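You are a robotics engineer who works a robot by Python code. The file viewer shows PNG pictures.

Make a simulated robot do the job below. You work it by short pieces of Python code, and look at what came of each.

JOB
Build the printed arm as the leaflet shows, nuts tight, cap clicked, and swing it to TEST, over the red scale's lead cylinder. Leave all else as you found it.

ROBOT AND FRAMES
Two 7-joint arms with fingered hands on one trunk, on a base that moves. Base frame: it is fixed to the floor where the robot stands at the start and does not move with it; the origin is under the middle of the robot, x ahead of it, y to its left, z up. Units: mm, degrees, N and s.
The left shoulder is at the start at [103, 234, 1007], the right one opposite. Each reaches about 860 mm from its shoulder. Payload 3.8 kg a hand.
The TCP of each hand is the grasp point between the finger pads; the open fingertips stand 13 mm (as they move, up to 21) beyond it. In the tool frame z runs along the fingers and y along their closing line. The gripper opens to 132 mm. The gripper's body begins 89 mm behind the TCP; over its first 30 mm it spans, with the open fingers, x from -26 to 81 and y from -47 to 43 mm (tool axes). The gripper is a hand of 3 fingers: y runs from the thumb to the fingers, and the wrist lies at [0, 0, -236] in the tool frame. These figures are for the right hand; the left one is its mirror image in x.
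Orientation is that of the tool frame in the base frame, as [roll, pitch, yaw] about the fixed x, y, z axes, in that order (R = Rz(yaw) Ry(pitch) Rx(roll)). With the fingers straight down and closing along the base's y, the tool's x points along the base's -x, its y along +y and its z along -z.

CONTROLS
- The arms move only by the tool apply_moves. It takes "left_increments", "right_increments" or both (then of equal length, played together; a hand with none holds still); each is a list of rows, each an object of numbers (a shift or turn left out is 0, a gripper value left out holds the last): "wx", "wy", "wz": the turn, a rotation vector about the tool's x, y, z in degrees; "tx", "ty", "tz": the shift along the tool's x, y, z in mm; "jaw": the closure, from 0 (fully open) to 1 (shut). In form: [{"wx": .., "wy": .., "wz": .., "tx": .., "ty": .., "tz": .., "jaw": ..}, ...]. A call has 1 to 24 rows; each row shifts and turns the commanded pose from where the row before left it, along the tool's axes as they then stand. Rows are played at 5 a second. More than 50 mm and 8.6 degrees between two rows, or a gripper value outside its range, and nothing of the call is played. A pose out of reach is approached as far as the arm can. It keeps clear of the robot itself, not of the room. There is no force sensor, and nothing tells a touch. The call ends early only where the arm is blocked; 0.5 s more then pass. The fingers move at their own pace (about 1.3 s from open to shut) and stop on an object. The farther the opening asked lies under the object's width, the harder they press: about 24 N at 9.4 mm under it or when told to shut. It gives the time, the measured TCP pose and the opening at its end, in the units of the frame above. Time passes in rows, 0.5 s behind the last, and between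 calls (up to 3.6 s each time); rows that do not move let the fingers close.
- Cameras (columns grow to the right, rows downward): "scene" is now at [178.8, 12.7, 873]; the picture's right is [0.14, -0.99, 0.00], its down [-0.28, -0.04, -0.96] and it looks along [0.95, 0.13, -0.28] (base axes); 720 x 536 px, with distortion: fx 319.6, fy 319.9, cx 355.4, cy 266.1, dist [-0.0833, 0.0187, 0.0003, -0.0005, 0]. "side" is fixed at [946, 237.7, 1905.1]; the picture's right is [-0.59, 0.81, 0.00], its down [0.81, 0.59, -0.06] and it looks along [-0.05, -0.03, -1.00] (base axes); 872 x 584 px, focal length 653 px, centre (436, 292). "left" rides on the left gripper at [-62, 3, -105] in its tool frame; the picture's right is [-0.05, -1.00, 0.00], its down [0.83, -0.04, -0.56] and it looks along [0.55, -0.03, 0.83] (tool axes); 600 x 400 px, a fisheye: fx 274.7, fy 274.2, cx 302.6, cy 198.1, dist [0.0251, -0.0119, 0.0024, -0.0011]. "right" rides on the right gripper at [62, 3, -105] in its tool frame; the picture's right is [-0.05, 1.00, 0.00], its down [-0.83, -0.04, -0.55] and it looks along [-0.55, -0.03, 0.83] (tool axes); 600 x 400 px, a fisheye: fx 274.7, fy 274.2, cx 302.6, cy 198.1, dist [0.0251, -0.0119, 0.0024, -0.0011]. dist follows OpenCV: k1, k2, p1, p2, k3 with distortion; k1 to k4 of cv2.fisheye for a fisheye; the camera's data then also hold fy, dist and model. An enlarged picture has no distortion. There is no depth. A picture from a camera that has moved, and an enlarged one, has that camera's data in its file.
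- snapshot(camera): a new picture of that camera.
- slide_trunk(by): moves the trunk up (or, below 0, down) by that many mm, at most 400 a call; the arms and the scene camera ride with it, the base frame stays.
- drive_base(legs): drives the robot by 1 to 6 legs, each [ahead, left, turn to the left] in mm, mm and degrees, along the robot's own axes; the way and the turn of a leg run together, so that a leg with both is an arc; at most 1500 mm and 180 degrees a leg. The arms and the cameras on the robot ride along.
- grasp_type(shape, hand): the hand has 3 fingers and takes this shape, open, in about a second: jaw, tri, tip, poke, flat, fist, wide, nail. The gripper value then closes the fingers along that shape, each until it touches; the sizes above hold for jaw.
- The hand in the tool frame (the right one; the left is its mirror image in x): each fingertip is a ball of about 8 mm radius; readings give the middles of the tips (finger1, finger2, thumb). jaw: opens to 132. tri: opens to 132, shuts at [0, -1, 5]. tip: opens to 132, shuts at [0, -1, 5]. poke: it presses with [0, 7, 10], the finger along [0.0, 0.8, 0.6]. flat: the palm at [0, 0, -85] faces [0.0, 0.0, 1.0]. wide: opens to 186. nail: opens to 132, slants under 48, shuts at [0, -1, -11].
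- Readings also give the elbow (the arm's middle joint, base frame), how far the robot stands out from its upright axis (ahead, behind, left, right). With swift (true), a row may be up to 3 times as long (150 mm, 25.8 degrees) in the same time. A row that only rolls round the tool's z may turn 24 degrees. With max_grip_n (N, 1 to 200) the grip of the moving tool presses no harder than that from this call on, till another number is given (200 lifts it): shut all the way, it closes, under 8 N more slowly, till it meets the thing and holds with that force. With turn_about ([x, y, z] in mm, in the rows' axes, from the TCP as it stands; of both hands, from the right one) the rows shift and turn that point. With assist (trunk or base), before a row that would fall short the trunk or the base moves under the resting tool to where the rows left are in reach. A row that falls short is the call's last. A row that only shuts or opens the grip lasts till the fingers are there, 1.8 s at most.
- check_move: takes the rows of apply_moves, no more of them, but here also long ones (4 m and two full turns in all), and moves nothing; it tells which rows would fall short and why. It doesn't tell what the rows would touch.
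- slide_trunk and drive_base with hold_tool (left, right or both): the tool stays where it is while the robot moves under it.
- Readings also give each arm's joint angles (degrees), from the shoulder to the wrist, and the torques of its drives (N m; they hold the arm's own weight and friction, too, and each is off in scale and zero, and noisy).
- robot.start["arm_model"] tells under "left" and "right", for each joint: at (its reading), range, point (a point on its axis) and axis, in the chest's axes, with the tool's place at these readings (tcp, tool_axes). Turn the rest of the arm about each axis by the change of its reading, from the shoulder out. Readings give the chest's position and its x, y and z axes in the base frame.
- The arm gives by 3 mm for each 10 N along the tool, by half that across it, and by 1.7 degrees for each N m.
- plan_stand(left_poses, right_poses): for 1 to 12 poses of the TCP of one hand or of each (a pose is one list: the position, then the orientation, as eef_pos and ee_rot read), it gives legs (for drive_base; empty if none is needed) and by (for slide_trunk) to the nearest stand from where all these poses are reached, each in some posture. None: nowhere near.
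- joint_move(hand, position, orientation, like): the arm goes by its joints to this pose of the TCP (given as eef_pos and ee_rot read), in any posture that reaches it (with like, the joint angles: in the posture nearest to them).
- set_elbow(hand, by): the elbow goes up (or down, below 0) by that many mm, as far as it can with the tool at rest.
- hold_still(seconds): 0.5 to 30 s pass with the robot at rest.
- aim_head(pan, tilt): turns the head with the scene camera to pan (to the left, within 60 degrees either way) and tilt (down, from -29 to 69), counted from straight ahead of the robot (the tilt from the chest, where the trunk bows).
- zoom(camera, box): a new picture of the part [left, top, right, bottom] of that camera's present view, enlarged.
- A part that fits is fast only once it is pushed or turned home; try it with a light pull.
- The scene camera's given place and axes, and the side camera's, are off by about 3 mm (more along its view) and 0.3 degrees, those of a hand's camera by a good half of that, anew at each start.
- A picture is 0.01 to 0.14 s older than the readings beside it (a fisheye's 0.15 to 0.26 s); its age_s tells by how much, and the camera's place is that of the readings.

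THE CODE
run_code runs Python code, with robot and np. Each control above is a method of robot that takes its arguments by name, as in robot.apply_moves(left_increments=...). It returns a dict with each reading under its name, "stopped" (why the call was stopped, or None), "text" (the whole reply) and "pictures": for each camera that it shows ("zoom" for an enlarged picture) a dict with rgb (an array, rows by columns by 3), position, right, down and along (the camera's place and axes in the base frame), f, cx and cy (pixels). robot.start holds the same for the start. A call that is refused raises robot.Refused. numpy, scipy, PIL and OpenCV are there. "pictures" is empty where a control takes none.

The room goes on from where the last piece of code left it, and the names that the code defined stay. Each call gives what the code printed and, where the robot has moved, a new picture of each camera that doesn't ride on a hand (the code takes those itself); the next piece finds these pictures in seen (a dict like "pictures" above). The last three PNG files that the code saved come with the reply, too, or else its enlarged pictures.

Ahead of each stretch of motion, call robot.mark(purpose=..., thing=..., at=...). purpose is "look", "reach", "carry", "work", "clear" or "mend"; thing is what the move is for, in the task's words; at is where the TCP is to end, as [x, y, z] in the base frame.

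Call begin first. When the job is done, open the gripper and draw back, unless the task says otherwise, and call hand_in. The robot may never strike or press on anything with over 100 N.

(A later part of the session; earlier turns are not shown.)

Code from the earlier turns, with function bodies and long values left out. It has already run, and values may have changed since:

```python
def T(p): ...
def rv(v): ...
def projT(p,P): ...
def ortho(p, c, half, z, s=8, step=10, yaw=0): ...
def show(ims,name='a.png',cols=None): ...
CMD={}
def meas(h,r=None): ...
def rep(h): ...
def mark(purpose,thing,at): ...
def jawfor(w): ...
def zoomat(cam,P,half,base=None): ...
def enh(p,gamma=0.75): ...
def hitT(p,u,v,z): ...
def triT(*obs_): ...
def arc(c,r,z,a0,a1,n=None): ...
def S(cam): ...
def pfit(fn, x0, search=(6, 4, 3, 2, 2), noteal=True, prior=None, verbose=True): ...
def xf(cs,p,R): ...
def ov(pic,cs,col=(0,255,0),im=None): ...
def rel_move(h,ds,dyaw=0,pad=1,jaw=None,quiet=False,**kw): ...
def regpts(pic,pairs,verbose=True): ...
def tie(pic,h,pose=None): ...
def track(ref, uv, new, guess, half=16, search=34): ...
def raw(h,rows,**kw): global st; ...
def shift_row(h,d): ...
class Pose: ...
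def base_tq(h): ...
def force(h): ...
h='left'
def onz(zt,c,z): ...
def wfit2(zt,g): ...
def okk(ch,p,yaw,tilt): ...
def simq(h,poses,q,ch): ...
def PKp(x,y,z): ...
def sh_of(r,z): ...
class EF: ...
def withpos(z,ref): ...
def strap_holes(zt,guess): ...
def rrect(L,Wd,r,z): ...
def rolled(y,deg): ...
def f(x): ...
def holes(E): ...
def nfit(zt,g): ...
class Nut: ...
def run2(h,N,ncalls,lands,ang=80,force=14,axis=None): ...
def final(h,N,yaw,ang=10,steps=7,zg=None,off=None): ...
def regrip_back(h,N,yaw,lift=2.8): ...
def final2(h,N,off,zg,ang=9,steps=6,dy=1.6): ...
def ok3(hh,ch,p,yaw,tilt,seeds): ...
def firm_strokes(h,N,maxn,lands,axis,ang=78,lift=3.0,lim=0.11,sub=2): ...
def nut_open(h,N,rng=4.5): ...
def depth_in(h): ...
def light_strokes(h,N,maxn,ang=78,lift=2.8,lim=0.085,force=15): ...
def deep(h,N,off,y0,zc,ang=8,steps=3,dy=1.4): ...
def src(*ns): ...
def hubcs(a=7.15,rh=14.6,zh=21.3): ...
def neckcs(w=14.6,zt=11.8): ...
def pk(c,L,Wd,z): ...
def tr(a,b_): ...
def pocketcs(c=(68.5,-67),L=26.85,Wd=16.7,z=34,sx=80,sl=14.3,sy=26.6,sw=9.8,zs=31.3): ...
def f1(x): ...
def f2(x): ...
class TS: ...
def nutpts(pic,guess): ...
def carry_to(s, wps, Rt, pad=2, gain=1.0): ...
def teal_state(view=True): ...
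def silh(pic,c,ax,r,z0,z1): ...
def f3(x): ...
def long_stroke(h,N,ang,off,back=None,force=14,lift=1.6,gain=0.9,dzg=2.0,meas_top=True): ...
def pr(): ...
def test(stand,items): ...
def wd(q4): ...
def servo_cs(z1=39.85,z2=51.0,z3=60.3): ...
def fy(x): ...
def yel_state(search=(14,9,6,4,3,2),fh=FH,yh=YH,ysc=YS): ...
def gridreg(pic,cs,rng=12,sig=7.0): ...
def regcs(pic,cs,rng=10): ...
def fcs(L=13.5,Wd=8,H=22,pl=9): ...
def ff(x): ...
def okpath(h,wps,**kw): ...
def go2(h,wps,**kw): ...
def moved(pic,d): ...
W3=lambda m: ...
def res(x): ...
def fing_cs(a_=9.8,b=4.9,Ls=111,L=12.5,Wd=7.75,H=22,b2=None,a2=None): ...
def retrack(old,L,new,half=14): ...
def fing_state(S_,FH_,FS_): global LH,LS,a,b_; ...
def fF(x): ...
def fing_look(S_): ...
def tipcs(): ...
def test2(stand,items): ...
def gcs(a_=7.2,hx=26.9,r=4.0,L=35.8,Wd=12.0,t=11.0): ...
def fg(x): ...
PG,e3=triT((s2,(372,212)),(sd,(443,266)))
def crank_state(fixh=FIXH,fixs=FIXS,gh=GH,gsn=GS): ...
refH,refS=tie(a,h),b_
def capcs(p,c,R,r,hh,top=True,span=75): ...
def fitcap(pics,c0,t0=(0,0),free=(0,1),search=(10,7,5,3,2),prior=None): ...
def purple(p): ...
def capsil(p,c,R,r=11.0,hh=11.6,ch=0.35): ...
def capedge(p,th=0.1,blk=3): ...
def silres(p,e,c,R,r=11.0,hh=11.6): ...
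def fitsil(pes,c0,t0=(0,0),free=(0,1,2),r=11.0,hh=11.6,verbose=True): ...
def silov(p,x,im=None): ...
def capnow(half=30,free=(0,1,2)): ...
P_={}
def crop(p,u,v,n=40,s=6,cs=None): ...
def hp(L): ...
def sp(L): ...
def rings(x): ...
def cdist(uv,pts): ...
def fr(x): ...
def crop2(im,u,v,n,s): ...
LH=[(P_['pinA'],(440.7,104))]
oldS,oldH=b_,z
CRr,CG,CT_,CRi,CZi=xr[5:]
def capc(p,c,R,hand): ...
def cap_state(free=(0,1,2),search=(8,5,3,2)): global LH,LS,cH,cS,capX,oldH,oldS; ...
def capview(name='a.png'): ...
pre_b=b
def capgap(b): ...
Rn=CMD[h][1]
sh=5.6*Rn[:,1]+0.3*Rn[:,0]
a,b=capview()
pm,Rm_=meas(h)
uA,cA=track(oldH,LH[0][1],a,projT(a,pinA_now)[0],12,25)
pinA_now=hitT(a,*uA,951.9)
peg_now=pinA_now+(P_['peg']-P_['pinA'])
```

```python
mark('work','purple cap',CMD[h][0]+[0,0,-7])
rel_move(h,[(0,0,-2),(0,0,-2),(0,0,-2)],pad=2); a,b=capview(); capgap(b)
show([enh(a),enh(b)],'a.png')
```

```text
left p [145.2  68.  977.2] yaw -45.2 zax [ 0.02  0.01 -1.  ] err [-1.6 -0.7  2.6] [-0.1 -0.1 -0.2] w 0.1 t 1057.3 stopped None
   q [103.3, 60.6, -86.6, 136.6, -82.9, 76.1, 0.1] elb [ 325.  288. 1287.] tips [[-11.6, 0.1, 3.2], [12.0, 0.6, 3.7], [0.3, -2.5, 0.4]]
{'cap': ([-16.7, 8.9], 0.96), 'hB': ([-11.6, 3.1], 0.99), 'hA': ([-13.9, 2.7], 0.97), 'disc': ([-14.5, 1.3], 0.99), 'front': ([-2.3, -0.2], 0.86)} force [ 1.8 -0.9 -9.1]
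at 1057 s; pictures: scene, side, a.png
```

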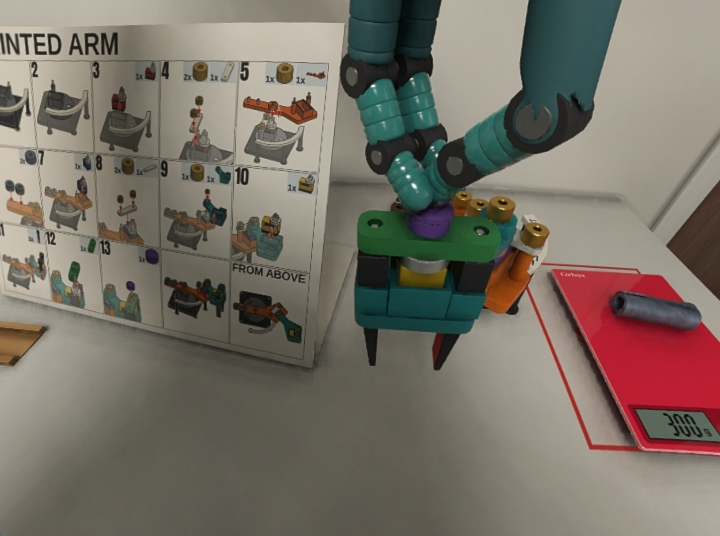

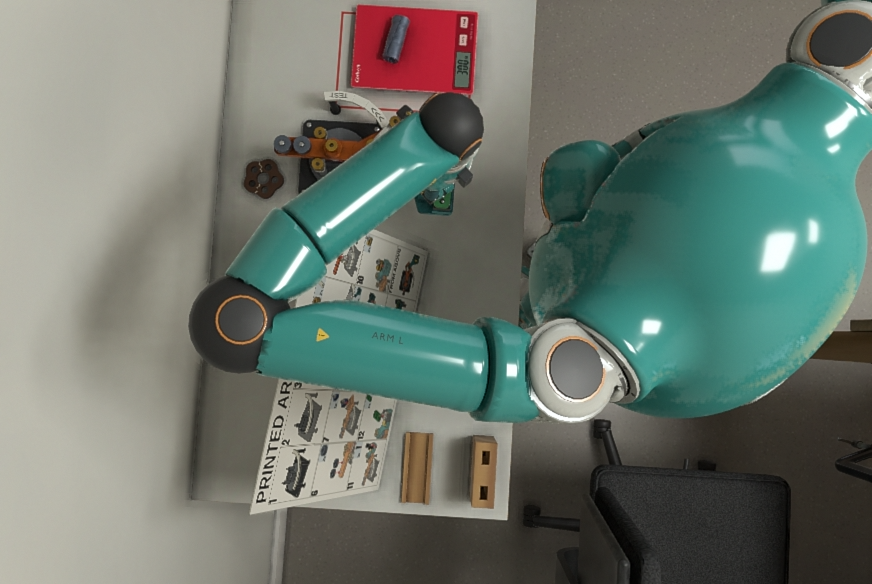

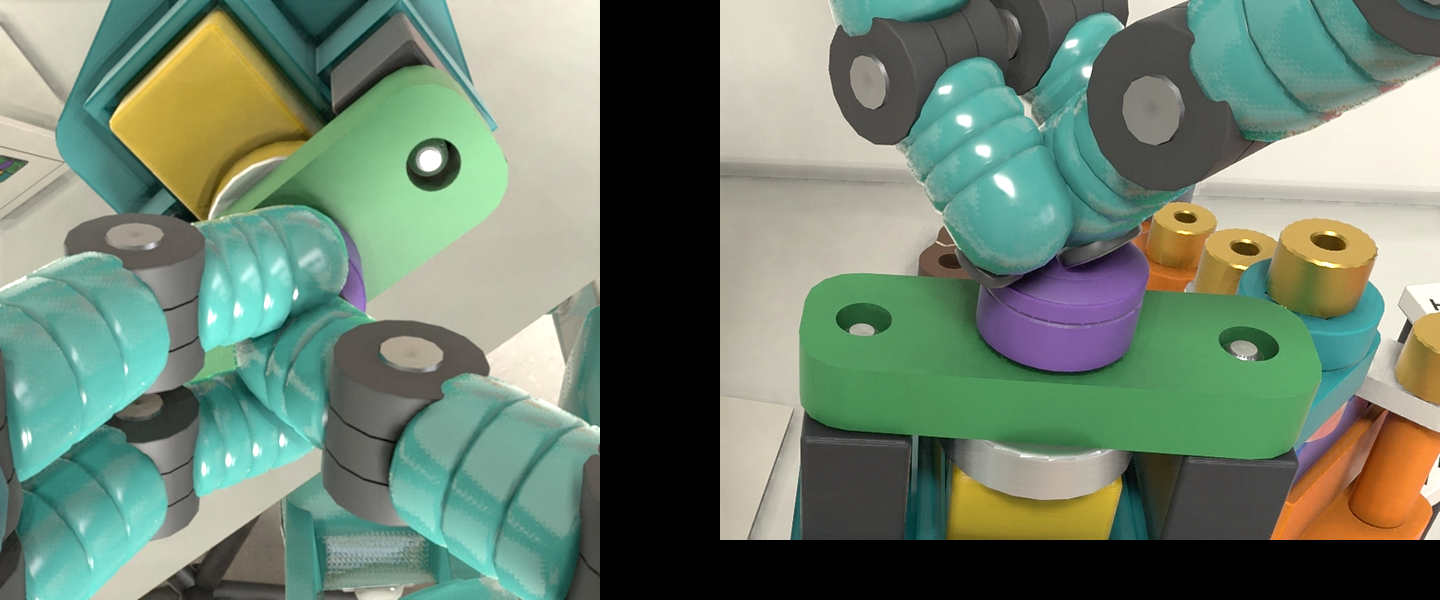

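```python
b9=b
rel_move(h,[(0,0,-1.5),(0,0,-1.5)],pad=2); a,b=capview(); capgap(b)
show([crop(b9,345,290,110,4),crop(b,345,290,110,4)],'a.png')
```

```text
left p [145.1  68.5 976.9] yaw -45.3 zax [ 0.02  0.01 -1.  ] err [-1.7 -0.1  5.3] [-0.2 -0.1 -0.3] w 0.1 t 1058.3 stopped None
   q [103.9, 60.8, -87.7, 136.8, -83.0, 75.3, 0.1] elb [ 326.  288. 1290.] tips [[-11.6, 0.1, 3.2], [12.0, 0.6, 3.7], [0.3, -2.5, 0.4]]
{'cap': ([-16.4, 10.9], 0.96), 'hB': ([-14.6, 4.4], 0.98), 'hA': ([-16.9, 3.1], 0.96), 'disc': ([-13.7, 2.7], 0.99), 'front': ([-3.2, -1.1], 0.86)} force [  0.9  -0.4 -14.8]
at 1058 s; pictures: scene, side, a.png
```

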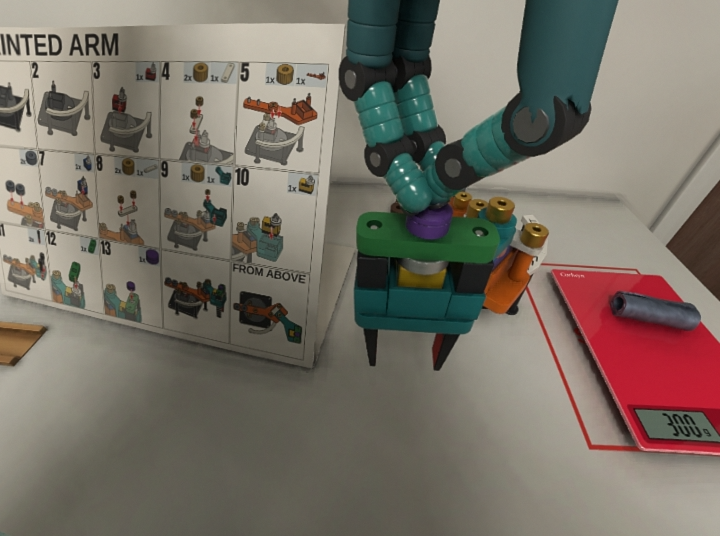

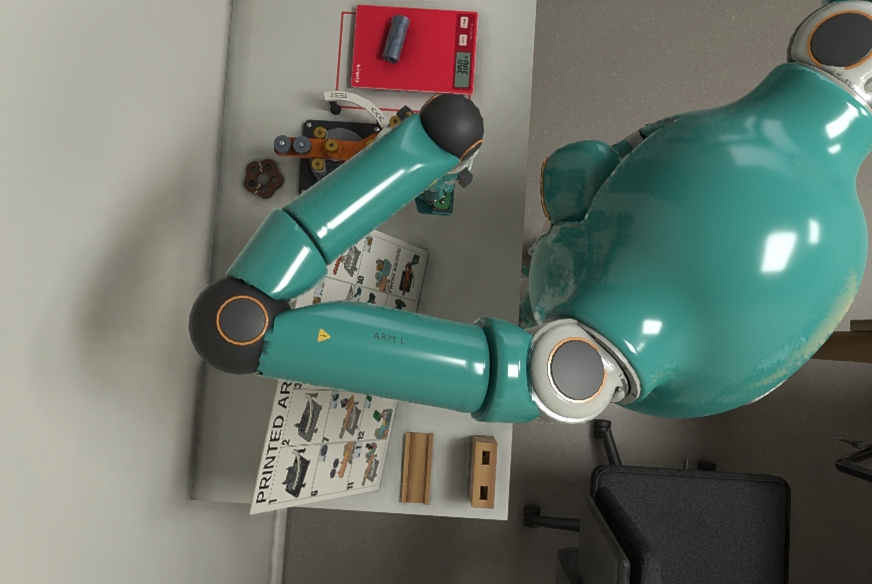

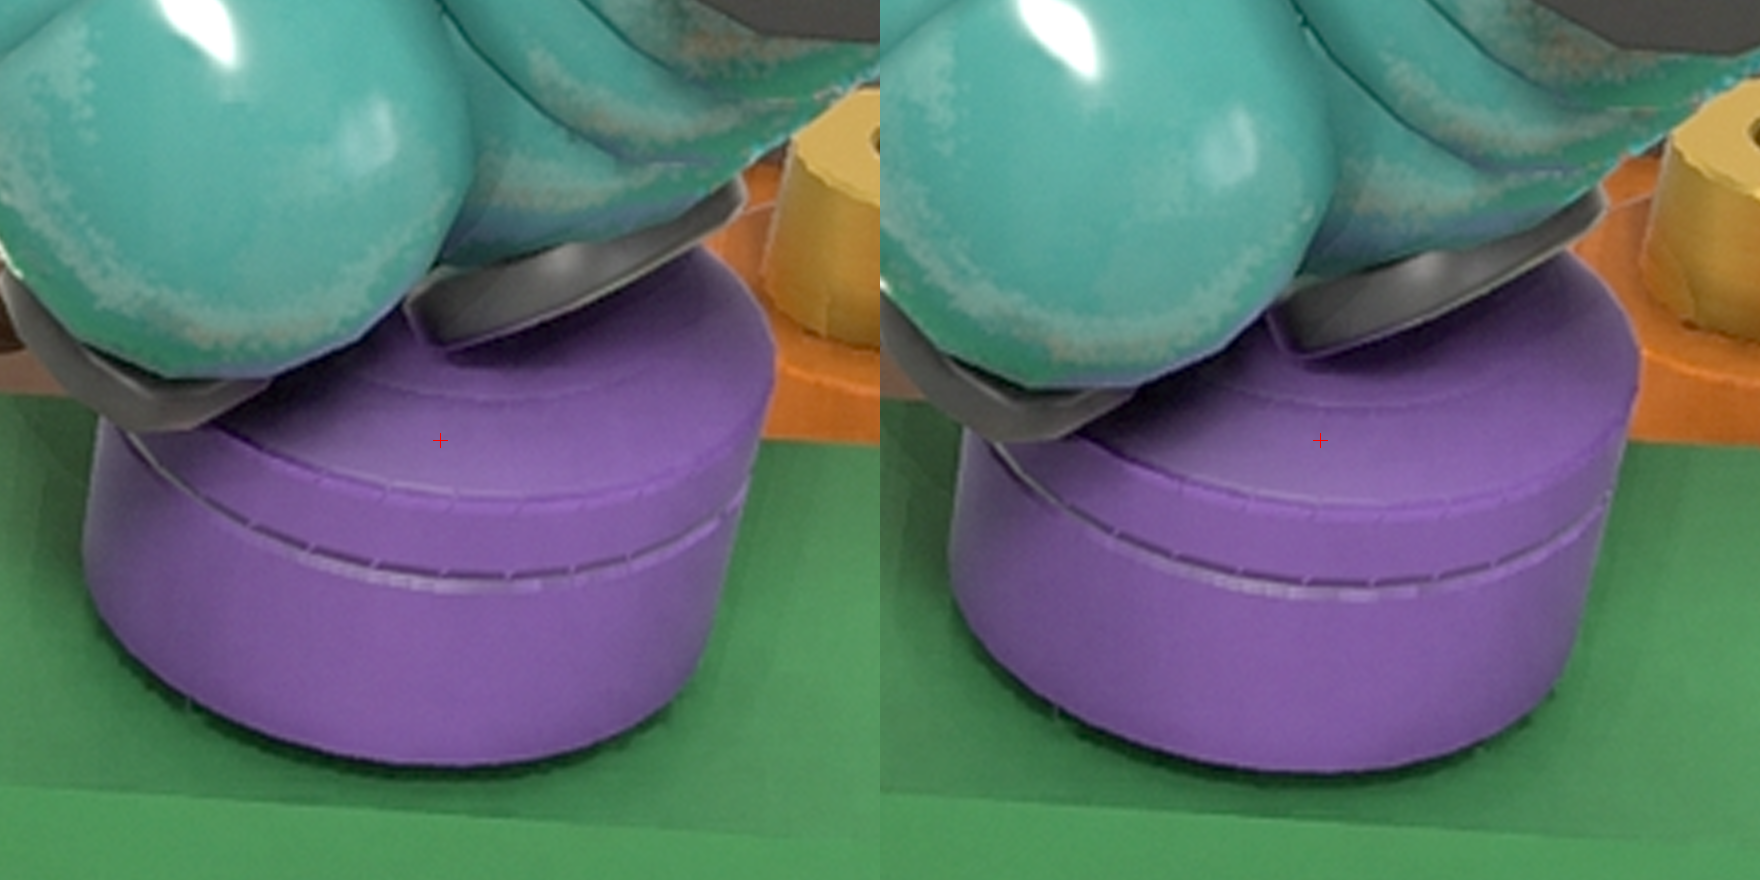

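```python
def cap_height(b,disc_uv=None):
    # register on the crank's two holes, then fit the cap's lower rim and groove
    out=[]
    for nm,uv0,P0 in [('hB',(152,318),None),('hA',(548,343),None)]:
        u,c=track(pre_b,uv0,b,np.array(uv0,float),16,40); out.append((hitT(pre_reg,*uv0,952.5),u))
    br=regpts(b,out,False)
    def fn(v): 
        c=np.array([P_['peg'][0],v[0],v[1]]); R=rv([v[2],0,0]); vv=T(br['position'])-c; az=np.degrees(np.arctan2(vv[1],vv[0]))
        return [(br,xf([arc((0,0),CRr,0,az-75,az+75),arc((0,0),CRr,CG+0.2,az-35,az+60)],c,R))]
    v=pfit(fn,[P_['peg'][1],954.6,0],search=(10,7,4,3,2),verbose=False); print('cap bottom y,z,tilt',v.round(2),'above crank %.2f'%(v[1]-953.05)); return ov(*fn(v)[0])
pre_reg=regpts(pre_b,[(P_['pinA'],(537.5,346)),(P_['pinB'],(153.5,327))])
ims=[cap_height(q) for q in (pre_b,b9,b)]
print('peg base',triT((refS,(365,251)),(refH,(304,318))))
show([crop2(i,345,290,100,3) for i in ims]+[crop(refS,365,255,75,4),crop(refH,303,322,60,5)],'a.png',cols=3)
```

```text
reg [0.65 0.05] [-0.5 -1.   0.5  1. ]
cap bottom y,z,tilt [ 66.05 955.21  -0.5 ] above crank 2.16
cap bottom y,z,tilt [ 66.   954.01  -0.07] above crank 0.96
cap bottom y,z,tilt [ 66.27 954.12   1.67] above crank 1.07
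peg base (array([146.98,  65.76, 953.37]), array([0.07, 0.07]))
at 1058 s; pictures: a.png
```

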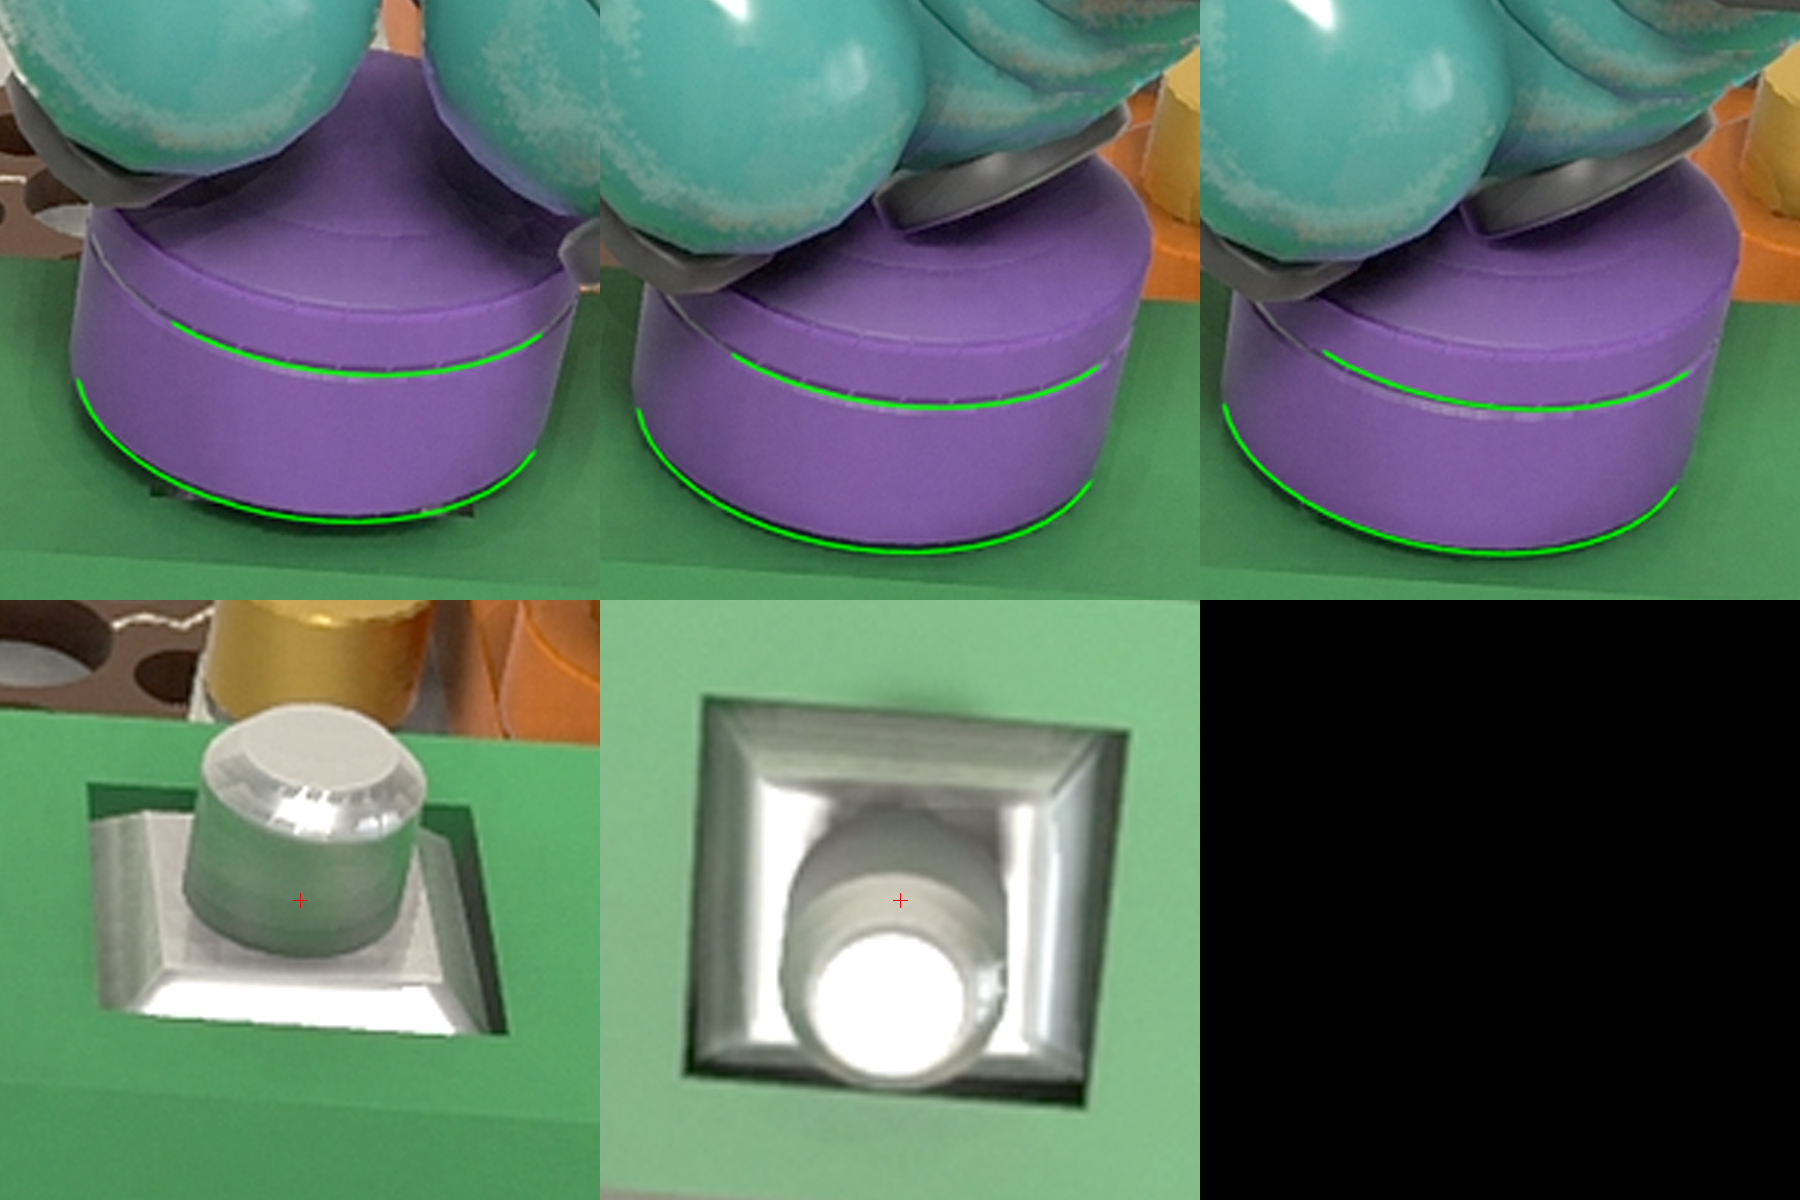

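```python
b15=b
rel_move(h,[(0,0,-2),(0,0,-2)],pad=2); a,b=capview(); capgap(b); cap_height(b)
show([crop(b15,345,290,110,4),crop(b,345,290,110,4)],'a.png')
```

```text
left p [144.4  68.6 977.3] yaw -45.3 zax [ 0.02  0.01 -1.  ] err [-2.4  0.   9.7] [-0.3 -0.2 -0.3] w 0.1 t 1059.1 stopped None
   q [103.9, 60.6, -87.6, 136.7, -83.1, 75.3, 0.2] elb [ 326.  288. 1290.] tips [[-11.6, 0.1, 3.2], [12.0, 0.6, 3.7], [0.3, -2.5, 0.4]]
{'cap': ([-15.2, 13.0], 0.96), 'hB': ([-13.1, 6.2], 0.99), 'hA': ([-15.0, 4.8], 0.96), 'disc': ([-16.0, 4.3], 0.99), 'front': ([-2.6, -0.6], 0.86)} force [  1.3  -2.4 -22.8]
cap bottom y,z,tilt [ 66.24 954.12   1.75] above crank 1.07
at 1059 s; pictures: scene, side, a.png
```

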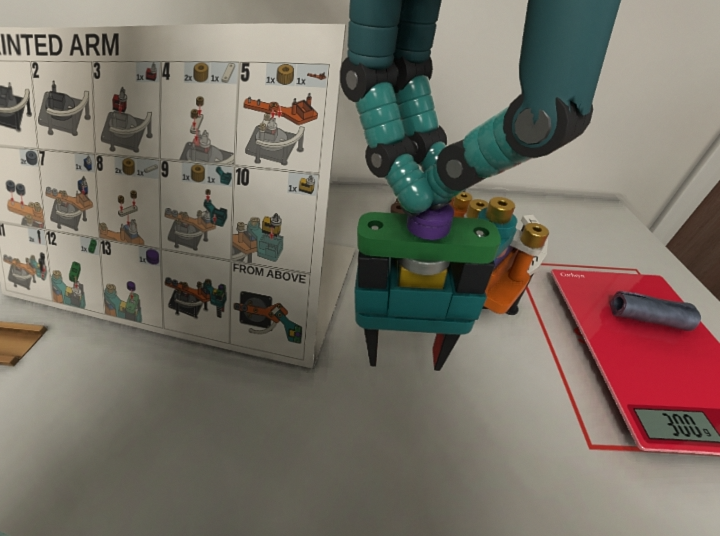

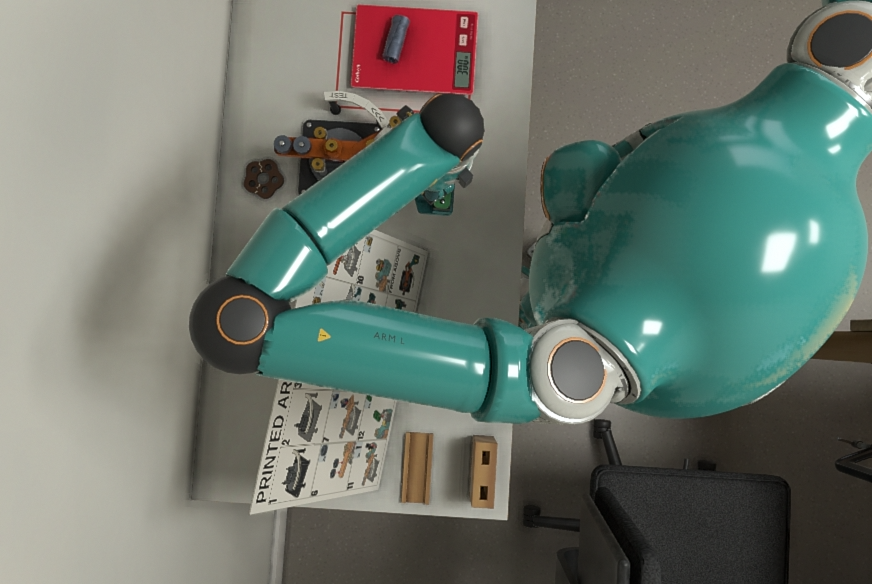

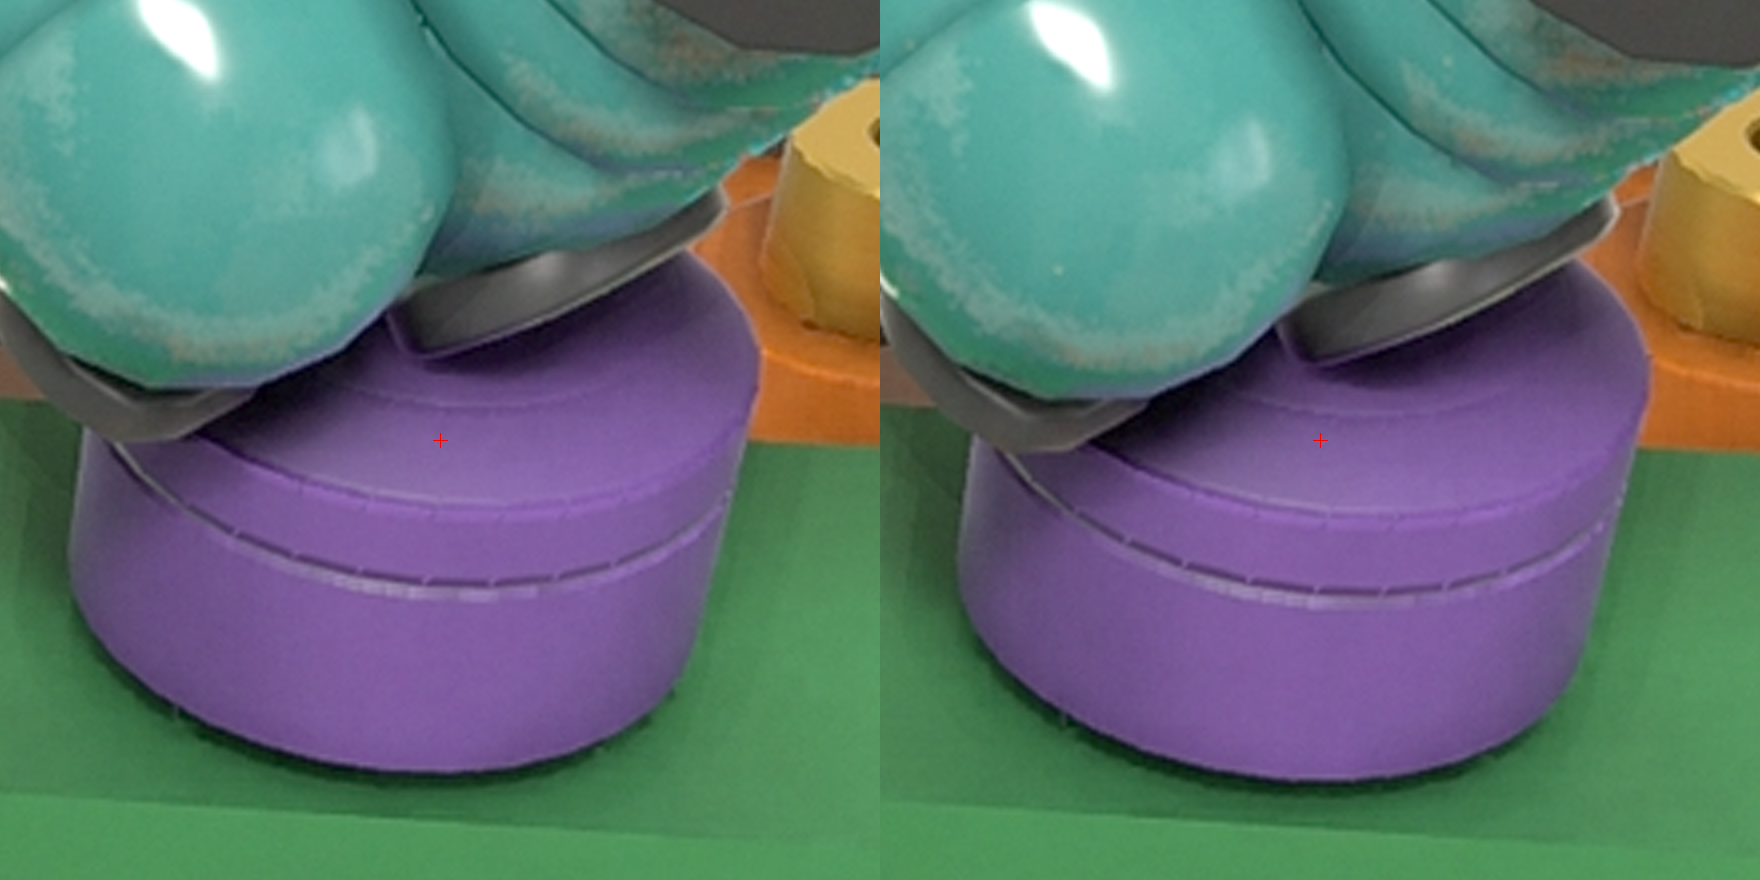

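```python
Rn=CMD[h][1]; sh=-2.6*Rn[:,1]; sh[2]=0
mark('work','purple cap',np.r_[(CMD[h][0]+sh)[:2],970])
dz=970.3-(CMD[h][0][2]+14)
rel_move(h,[(0,0,5),(0,0,6),(0,0,3),(sh[0],sh[1],0),(0,0,dz*0.6),(0,0,dz*0.4)],pad=2,jaw=[None,None,None,jawfor(25)],max_grip_n=7); base_tq(h)
a,b=capview(); capgap(b); i2=cap_height(b); pm,Rm_=meas(h)
e=capedge(a,0.14); x=fitsil([(a,e)],np.r_[145.6,67,965.2],hh=11.25,free=(0,1)); print('in tool',(Rm_.T@(x[:3]-pm)).round(2))
show([silov(a,x),i2],'a.png'); b_free=b
```

```text
left p [144.8  67.4 970.4] yaw -45.2 zax [ 0.02  0.01 -1.  ] err [-0.2  0.6  0.1] [-0.1 -0.1 -0.2] w 25.8 t 1060.8 stopped None
   q [103.1, 59.5, -87.9, 136.5, -84.2, 75.3, 1.0] elb [ 328.  284. 1286.] tips [[-11.6, 21.2, 5.6], [11.9, 19.8, 5.0], [-0.3, -21.9, 4.3]]
{'cap': ([-12.2, 2.0], 0.95), 'hB': ([-5.8, -4.7], 0.98), 'hA': ([-21.5, -35.1], 0.66), 'disc': ([-7.1, -4.9], 1.0), 'front': ([-4.9, 1.9], 0.91)} force [0. 0. 0.]
cap bottom y,z,tilt [ 65.52 954.49   3.09] above crank 1.44
sil [147.    67.33 965.2    0.     0.    11.    11.25] med 0.27 136
in tool [-1.6   1.4   5.24]
at 1061 s; pictures: scene, side, a.png
```

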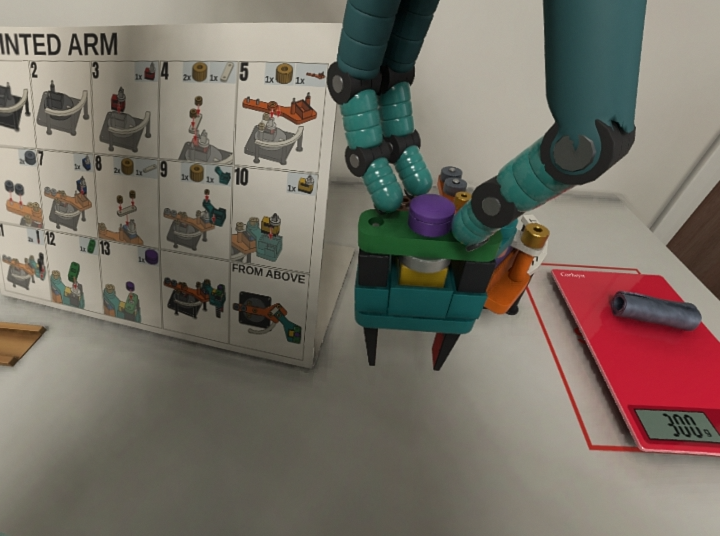

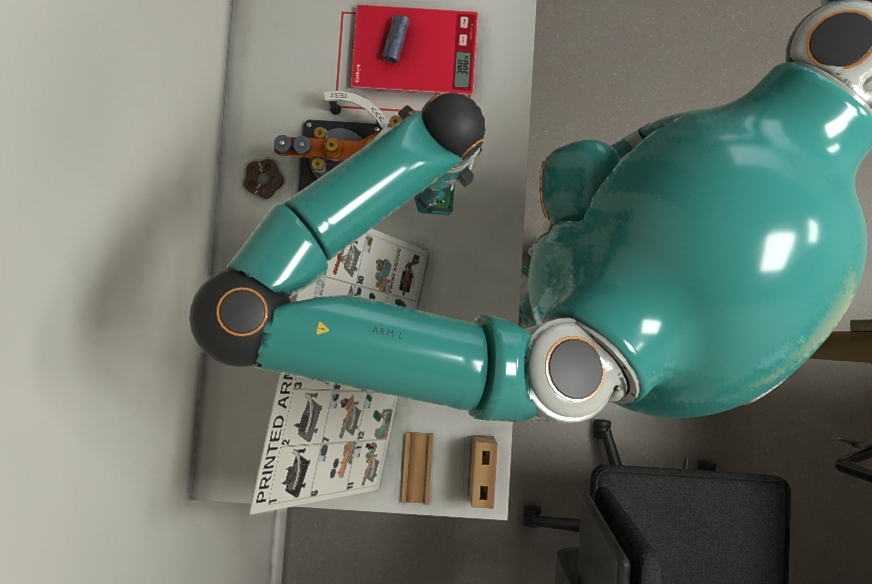

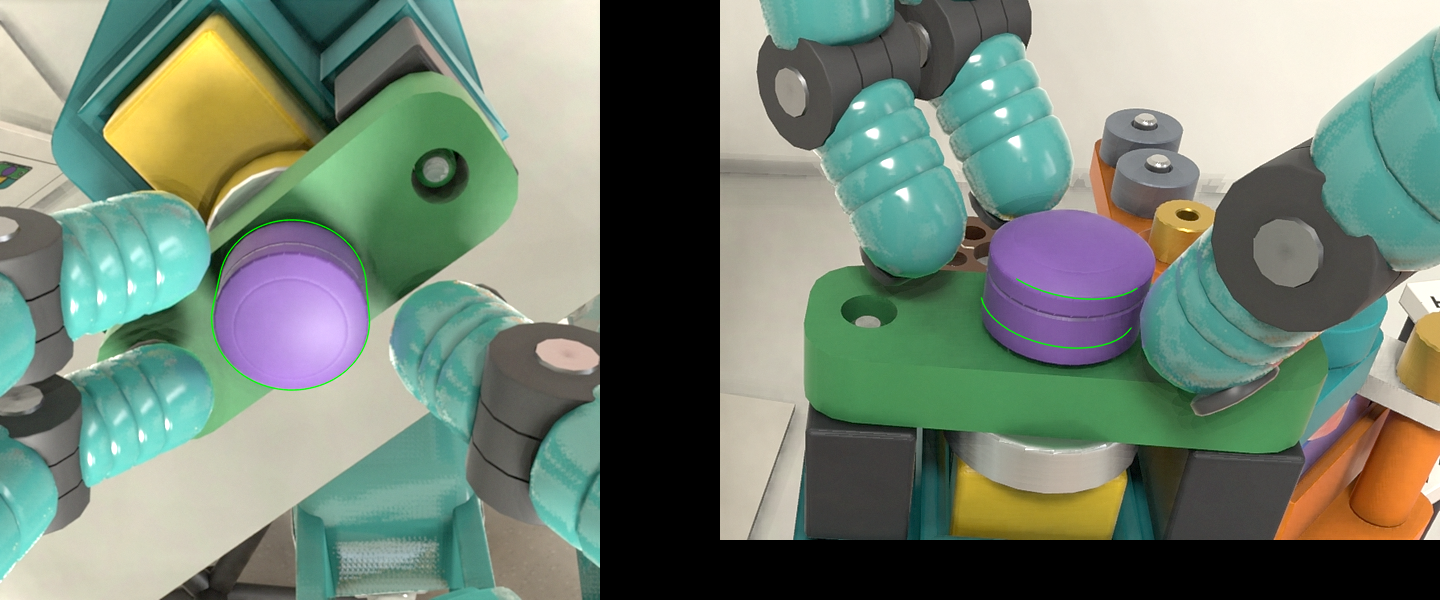

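```python
d=CMD[h][1]@np.array([-1.0,0,0.6])
raw(h,[shift_row(h,d),dict(jaw=1.0)],max_grip_n=7); rep(h); base_tq(h)
a0,b0=capview(); capgap(b0)
rel_move(h,[(0,0,1.5),(0,0,1.5)],pad=2); a,b=capview(); capgap(b)
show([enh(b0),enh(b),enh(a0),enh(a)],'a.png',cols=2)
```

```text
left p [146.6  66.4 969. ] yaw -45.2 zax [ 0.02  0.01 -1.  ] err [ 0.9  0.3 -0.7] [-0.1 -0.1 -0.2] w 14.1 t 1062.1 stopped None
   q [103.0, 59.5, -88.0, 136.2, -84.3, 75.3, 0.8] elb [ 326.  283. 1287.] tips [[-11.4, 14.3, 5.1], [11.7, 14.6, 4.9], [-0.3, -15.7, 3.0]]
{'cap': ([-11.7, -0.2], 0.95), 'hB': ([-7.8, -6.1], 0.98), 'hA': ([-39.0, -40.0], 0.6), 'disc': ([-9.9, -7.1], 1.0), 'front': ([-5.2, 2.0], 0.88)} force [0. 0. 0.]
left p [145.5  65.8 971.8] yaw -45.2 zax [ 0.02  0.01 -1.  ] err [-0.2 -0.3 -0.9] [ 0.  -0.1 -0.2] w 14.2 t 1063.0 stopped None
   q [103.2, 59.5, -87.8, 136.1, -83.9, 75.5, 0.6] elb [ 328.  284. 1287.] tips [[-11.4, 14.3, 5.1], [11.7, 14.6, 4.9], [-0.3, -15.7, 3.0]]
{'cap': ([-12.6, -11.0], 0.96), 'hB': ([-4.9, -6.9], 0.76), 'hA': ([-1.9, -1.6], 0.41), 'disc': ([-5.5, -15.1], 0.99), 'front': ([-3.9, 1.0], 0.91)} force [-0.3 -0.   2.6]
at 1063 s; pictures: scene, side, a.png
```

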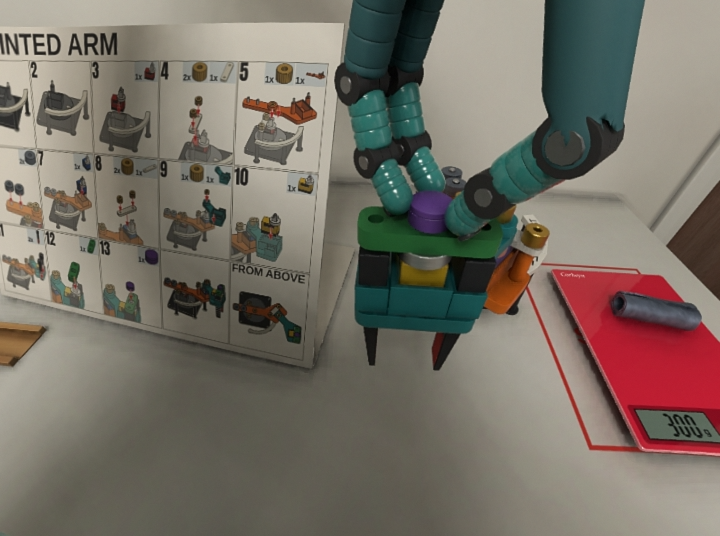

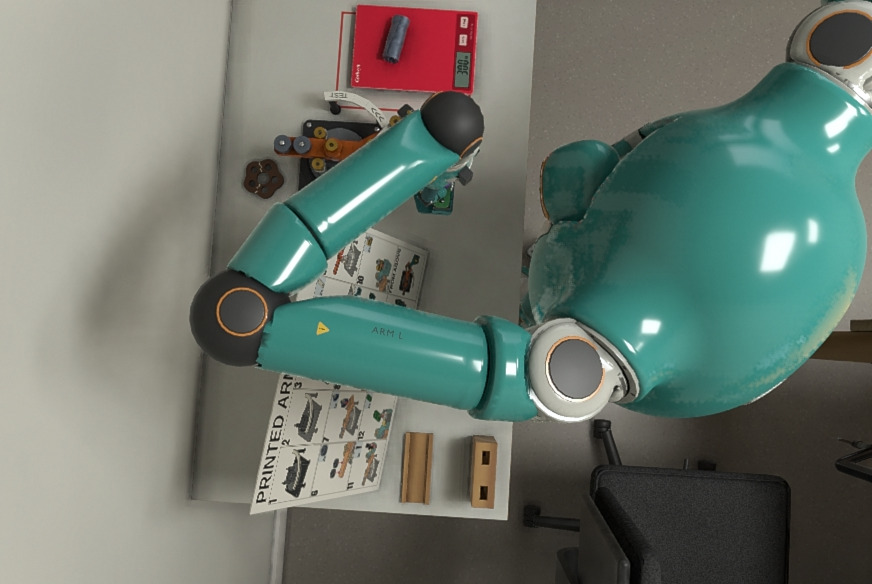

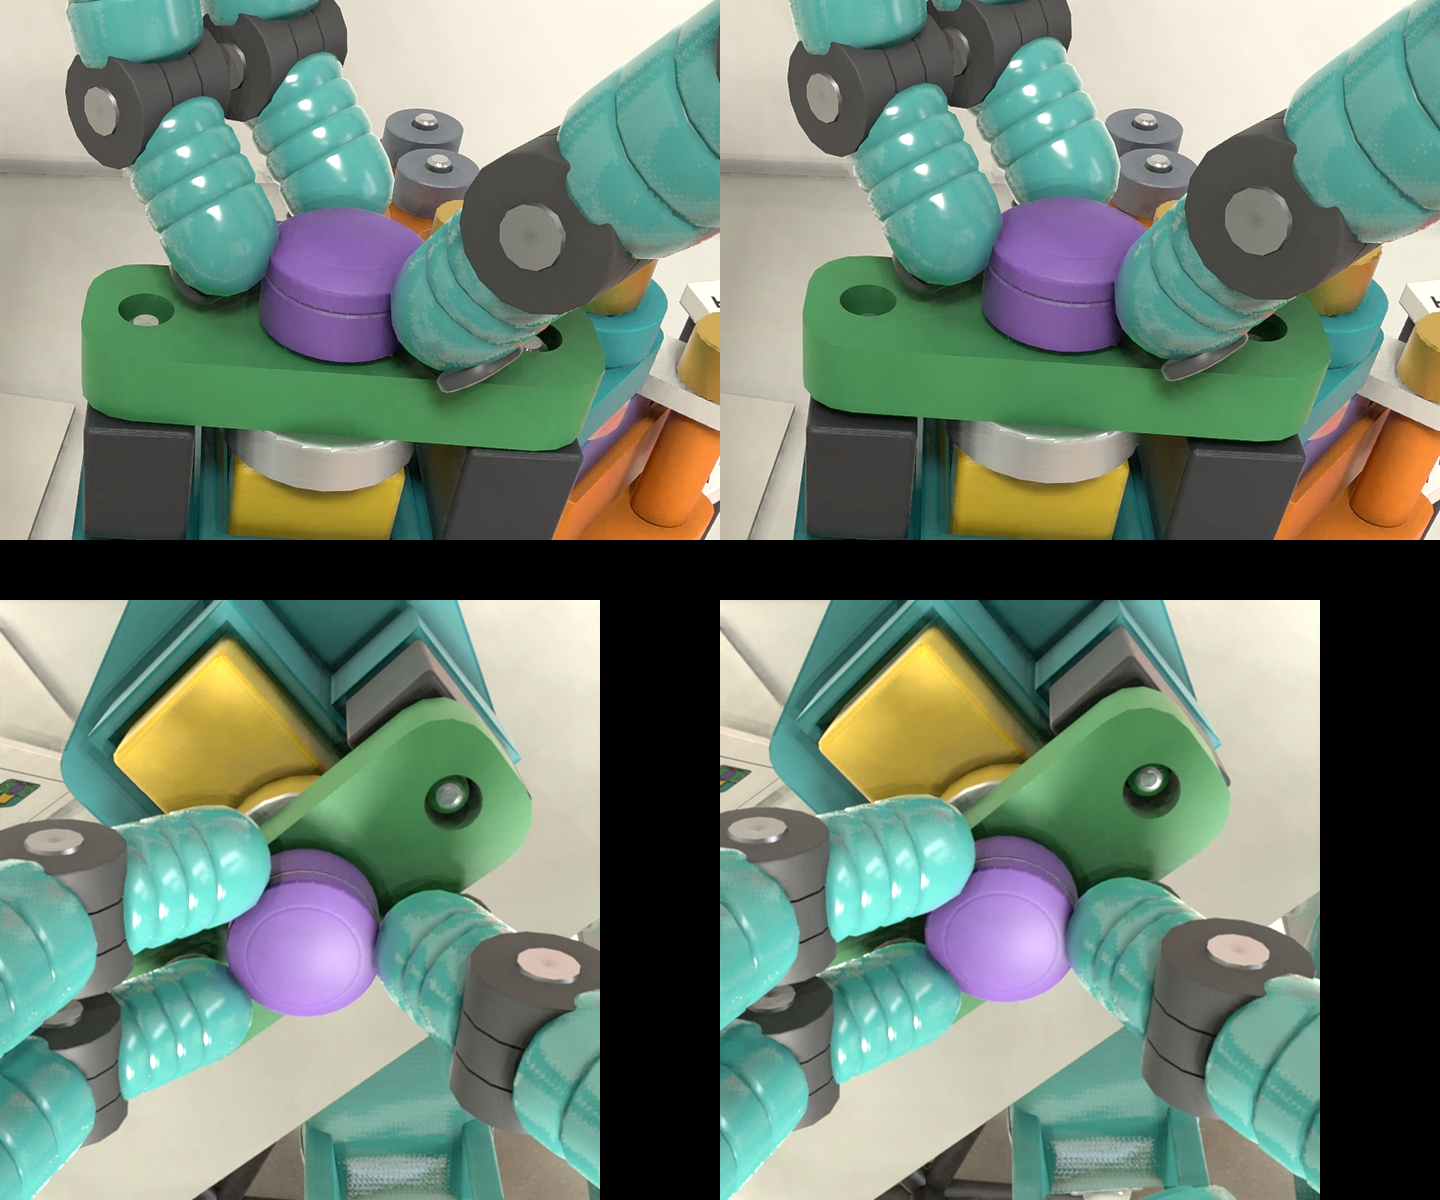

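```python
rel_move(h,[(0,0,-2),(0,0,-1.8)],pad=1,quiet=True); a,b=capview(); capgap(b)
mark('clear','purple cap',CMD[h][0]+[0,0,24])
rel_move(h,[(0,0,0.8),(0,0,3),(0,0,9),(0,0,12)],pad=1,jaw=[jawfor(27)])
a=tie(zoomat(h,np.r_[PG[:2],950],52),h); b=zoomat('scene',np.r_[PG[:2],950],40)
show([enh(refS),enh(b),enh(refH),enh(a)],'a.png',cols=2)
for nm,uv in [('disc',(345,412)),('headB',(130,455)),('headA',(560,478)),('pocket',(440,478)),('hB',(181,246)),('pinB',(180,256)),('nutT',(612,172)),('cw',(432,62)),('wheel',(268,170))]:
    u,c=track(refS,uv,b,np.array(uv,float),14,30); print(nm,(u-uv).round(1),round(c,2))
```

```text
{'cap': ([-14.8, 3.8], 0.96), 'hB': ([-11.7, -2.6], 0.98), 'hA': ([-40.0, -28.0], 0.55), 'disc': ([-14.2, -4.0], 1.0), 'front': ([-1.6, -1.8], 0.85)} force [ 0.5  0.2 -0.1]
left p [145.8  68.2 991.1] yaw -45.2 zax [ 0.02  0.01 -1.  ] err [ 0.1  2.1 -2.6] [ 0.  -0.1 -0.2] w 26.0 t 1066.2 stopped None
   q [105.0, 61.1, -85.6, 136.5, -80.2, 76.9, -0.3] elb [ 326.  289. 1295.] tips [[-11.7, 21.3, 4.7], [11.9, 20.8, 5.4], [-0.3, -22.0, 3.9]]
disc [-14.7  -7. ] 1.0
headB [-11.   -7.8] 0.97
headA [-12.8  -3.9] 0.97
pocket [-13.  -6.] 0.98
hB [-11.2  -6.1] 0.99
pinB [-11.2  -6.1] 0.99
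nutT [-1.4 -1.8] 0.96
cw [ 0.7 -2.6] 0.96
wheel [-0.1 -2.7] 0.95
at 1066 s; pictures: scene, side, a.png
```

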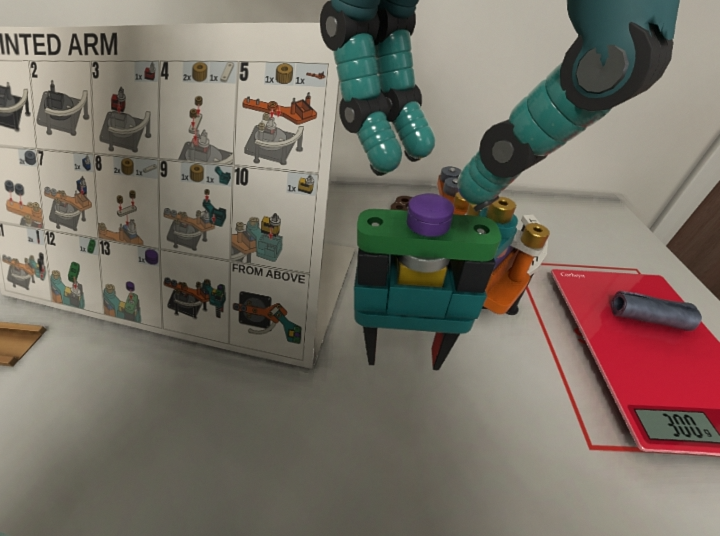

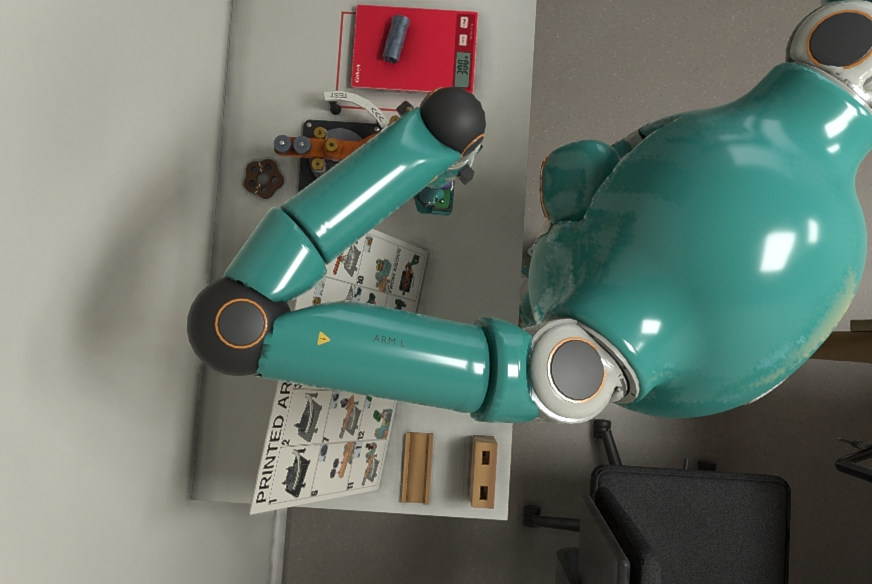

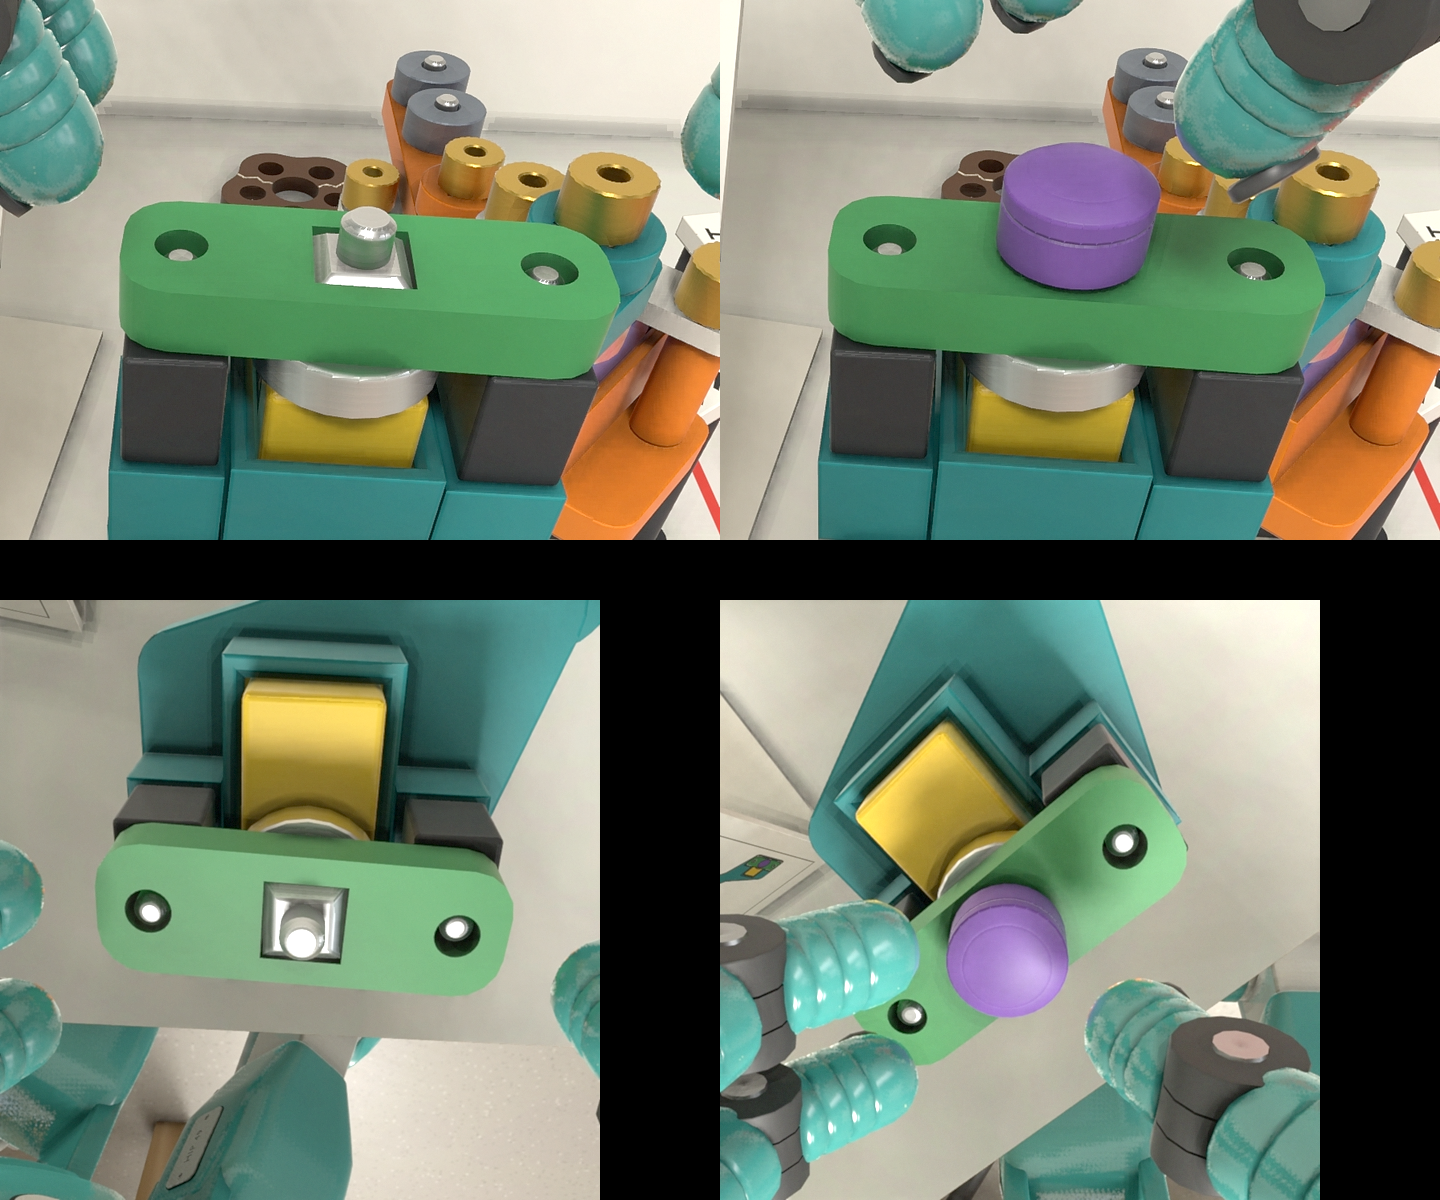

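```python
sd=zoomat('side',np.array([290,-140,800.]),130); sc=zoomat('scene',np.array([270,-190,800.]),110)
hv=zoomat(h,np.array([195,28,900.]),60)
show([ortho(hv,(195,28),50,899.7,s=6),enh(sd),enh(sc),S(h)['rgb']],'a.png',cols=2)
```

```text
at 1066 s; pictures: a.png
```

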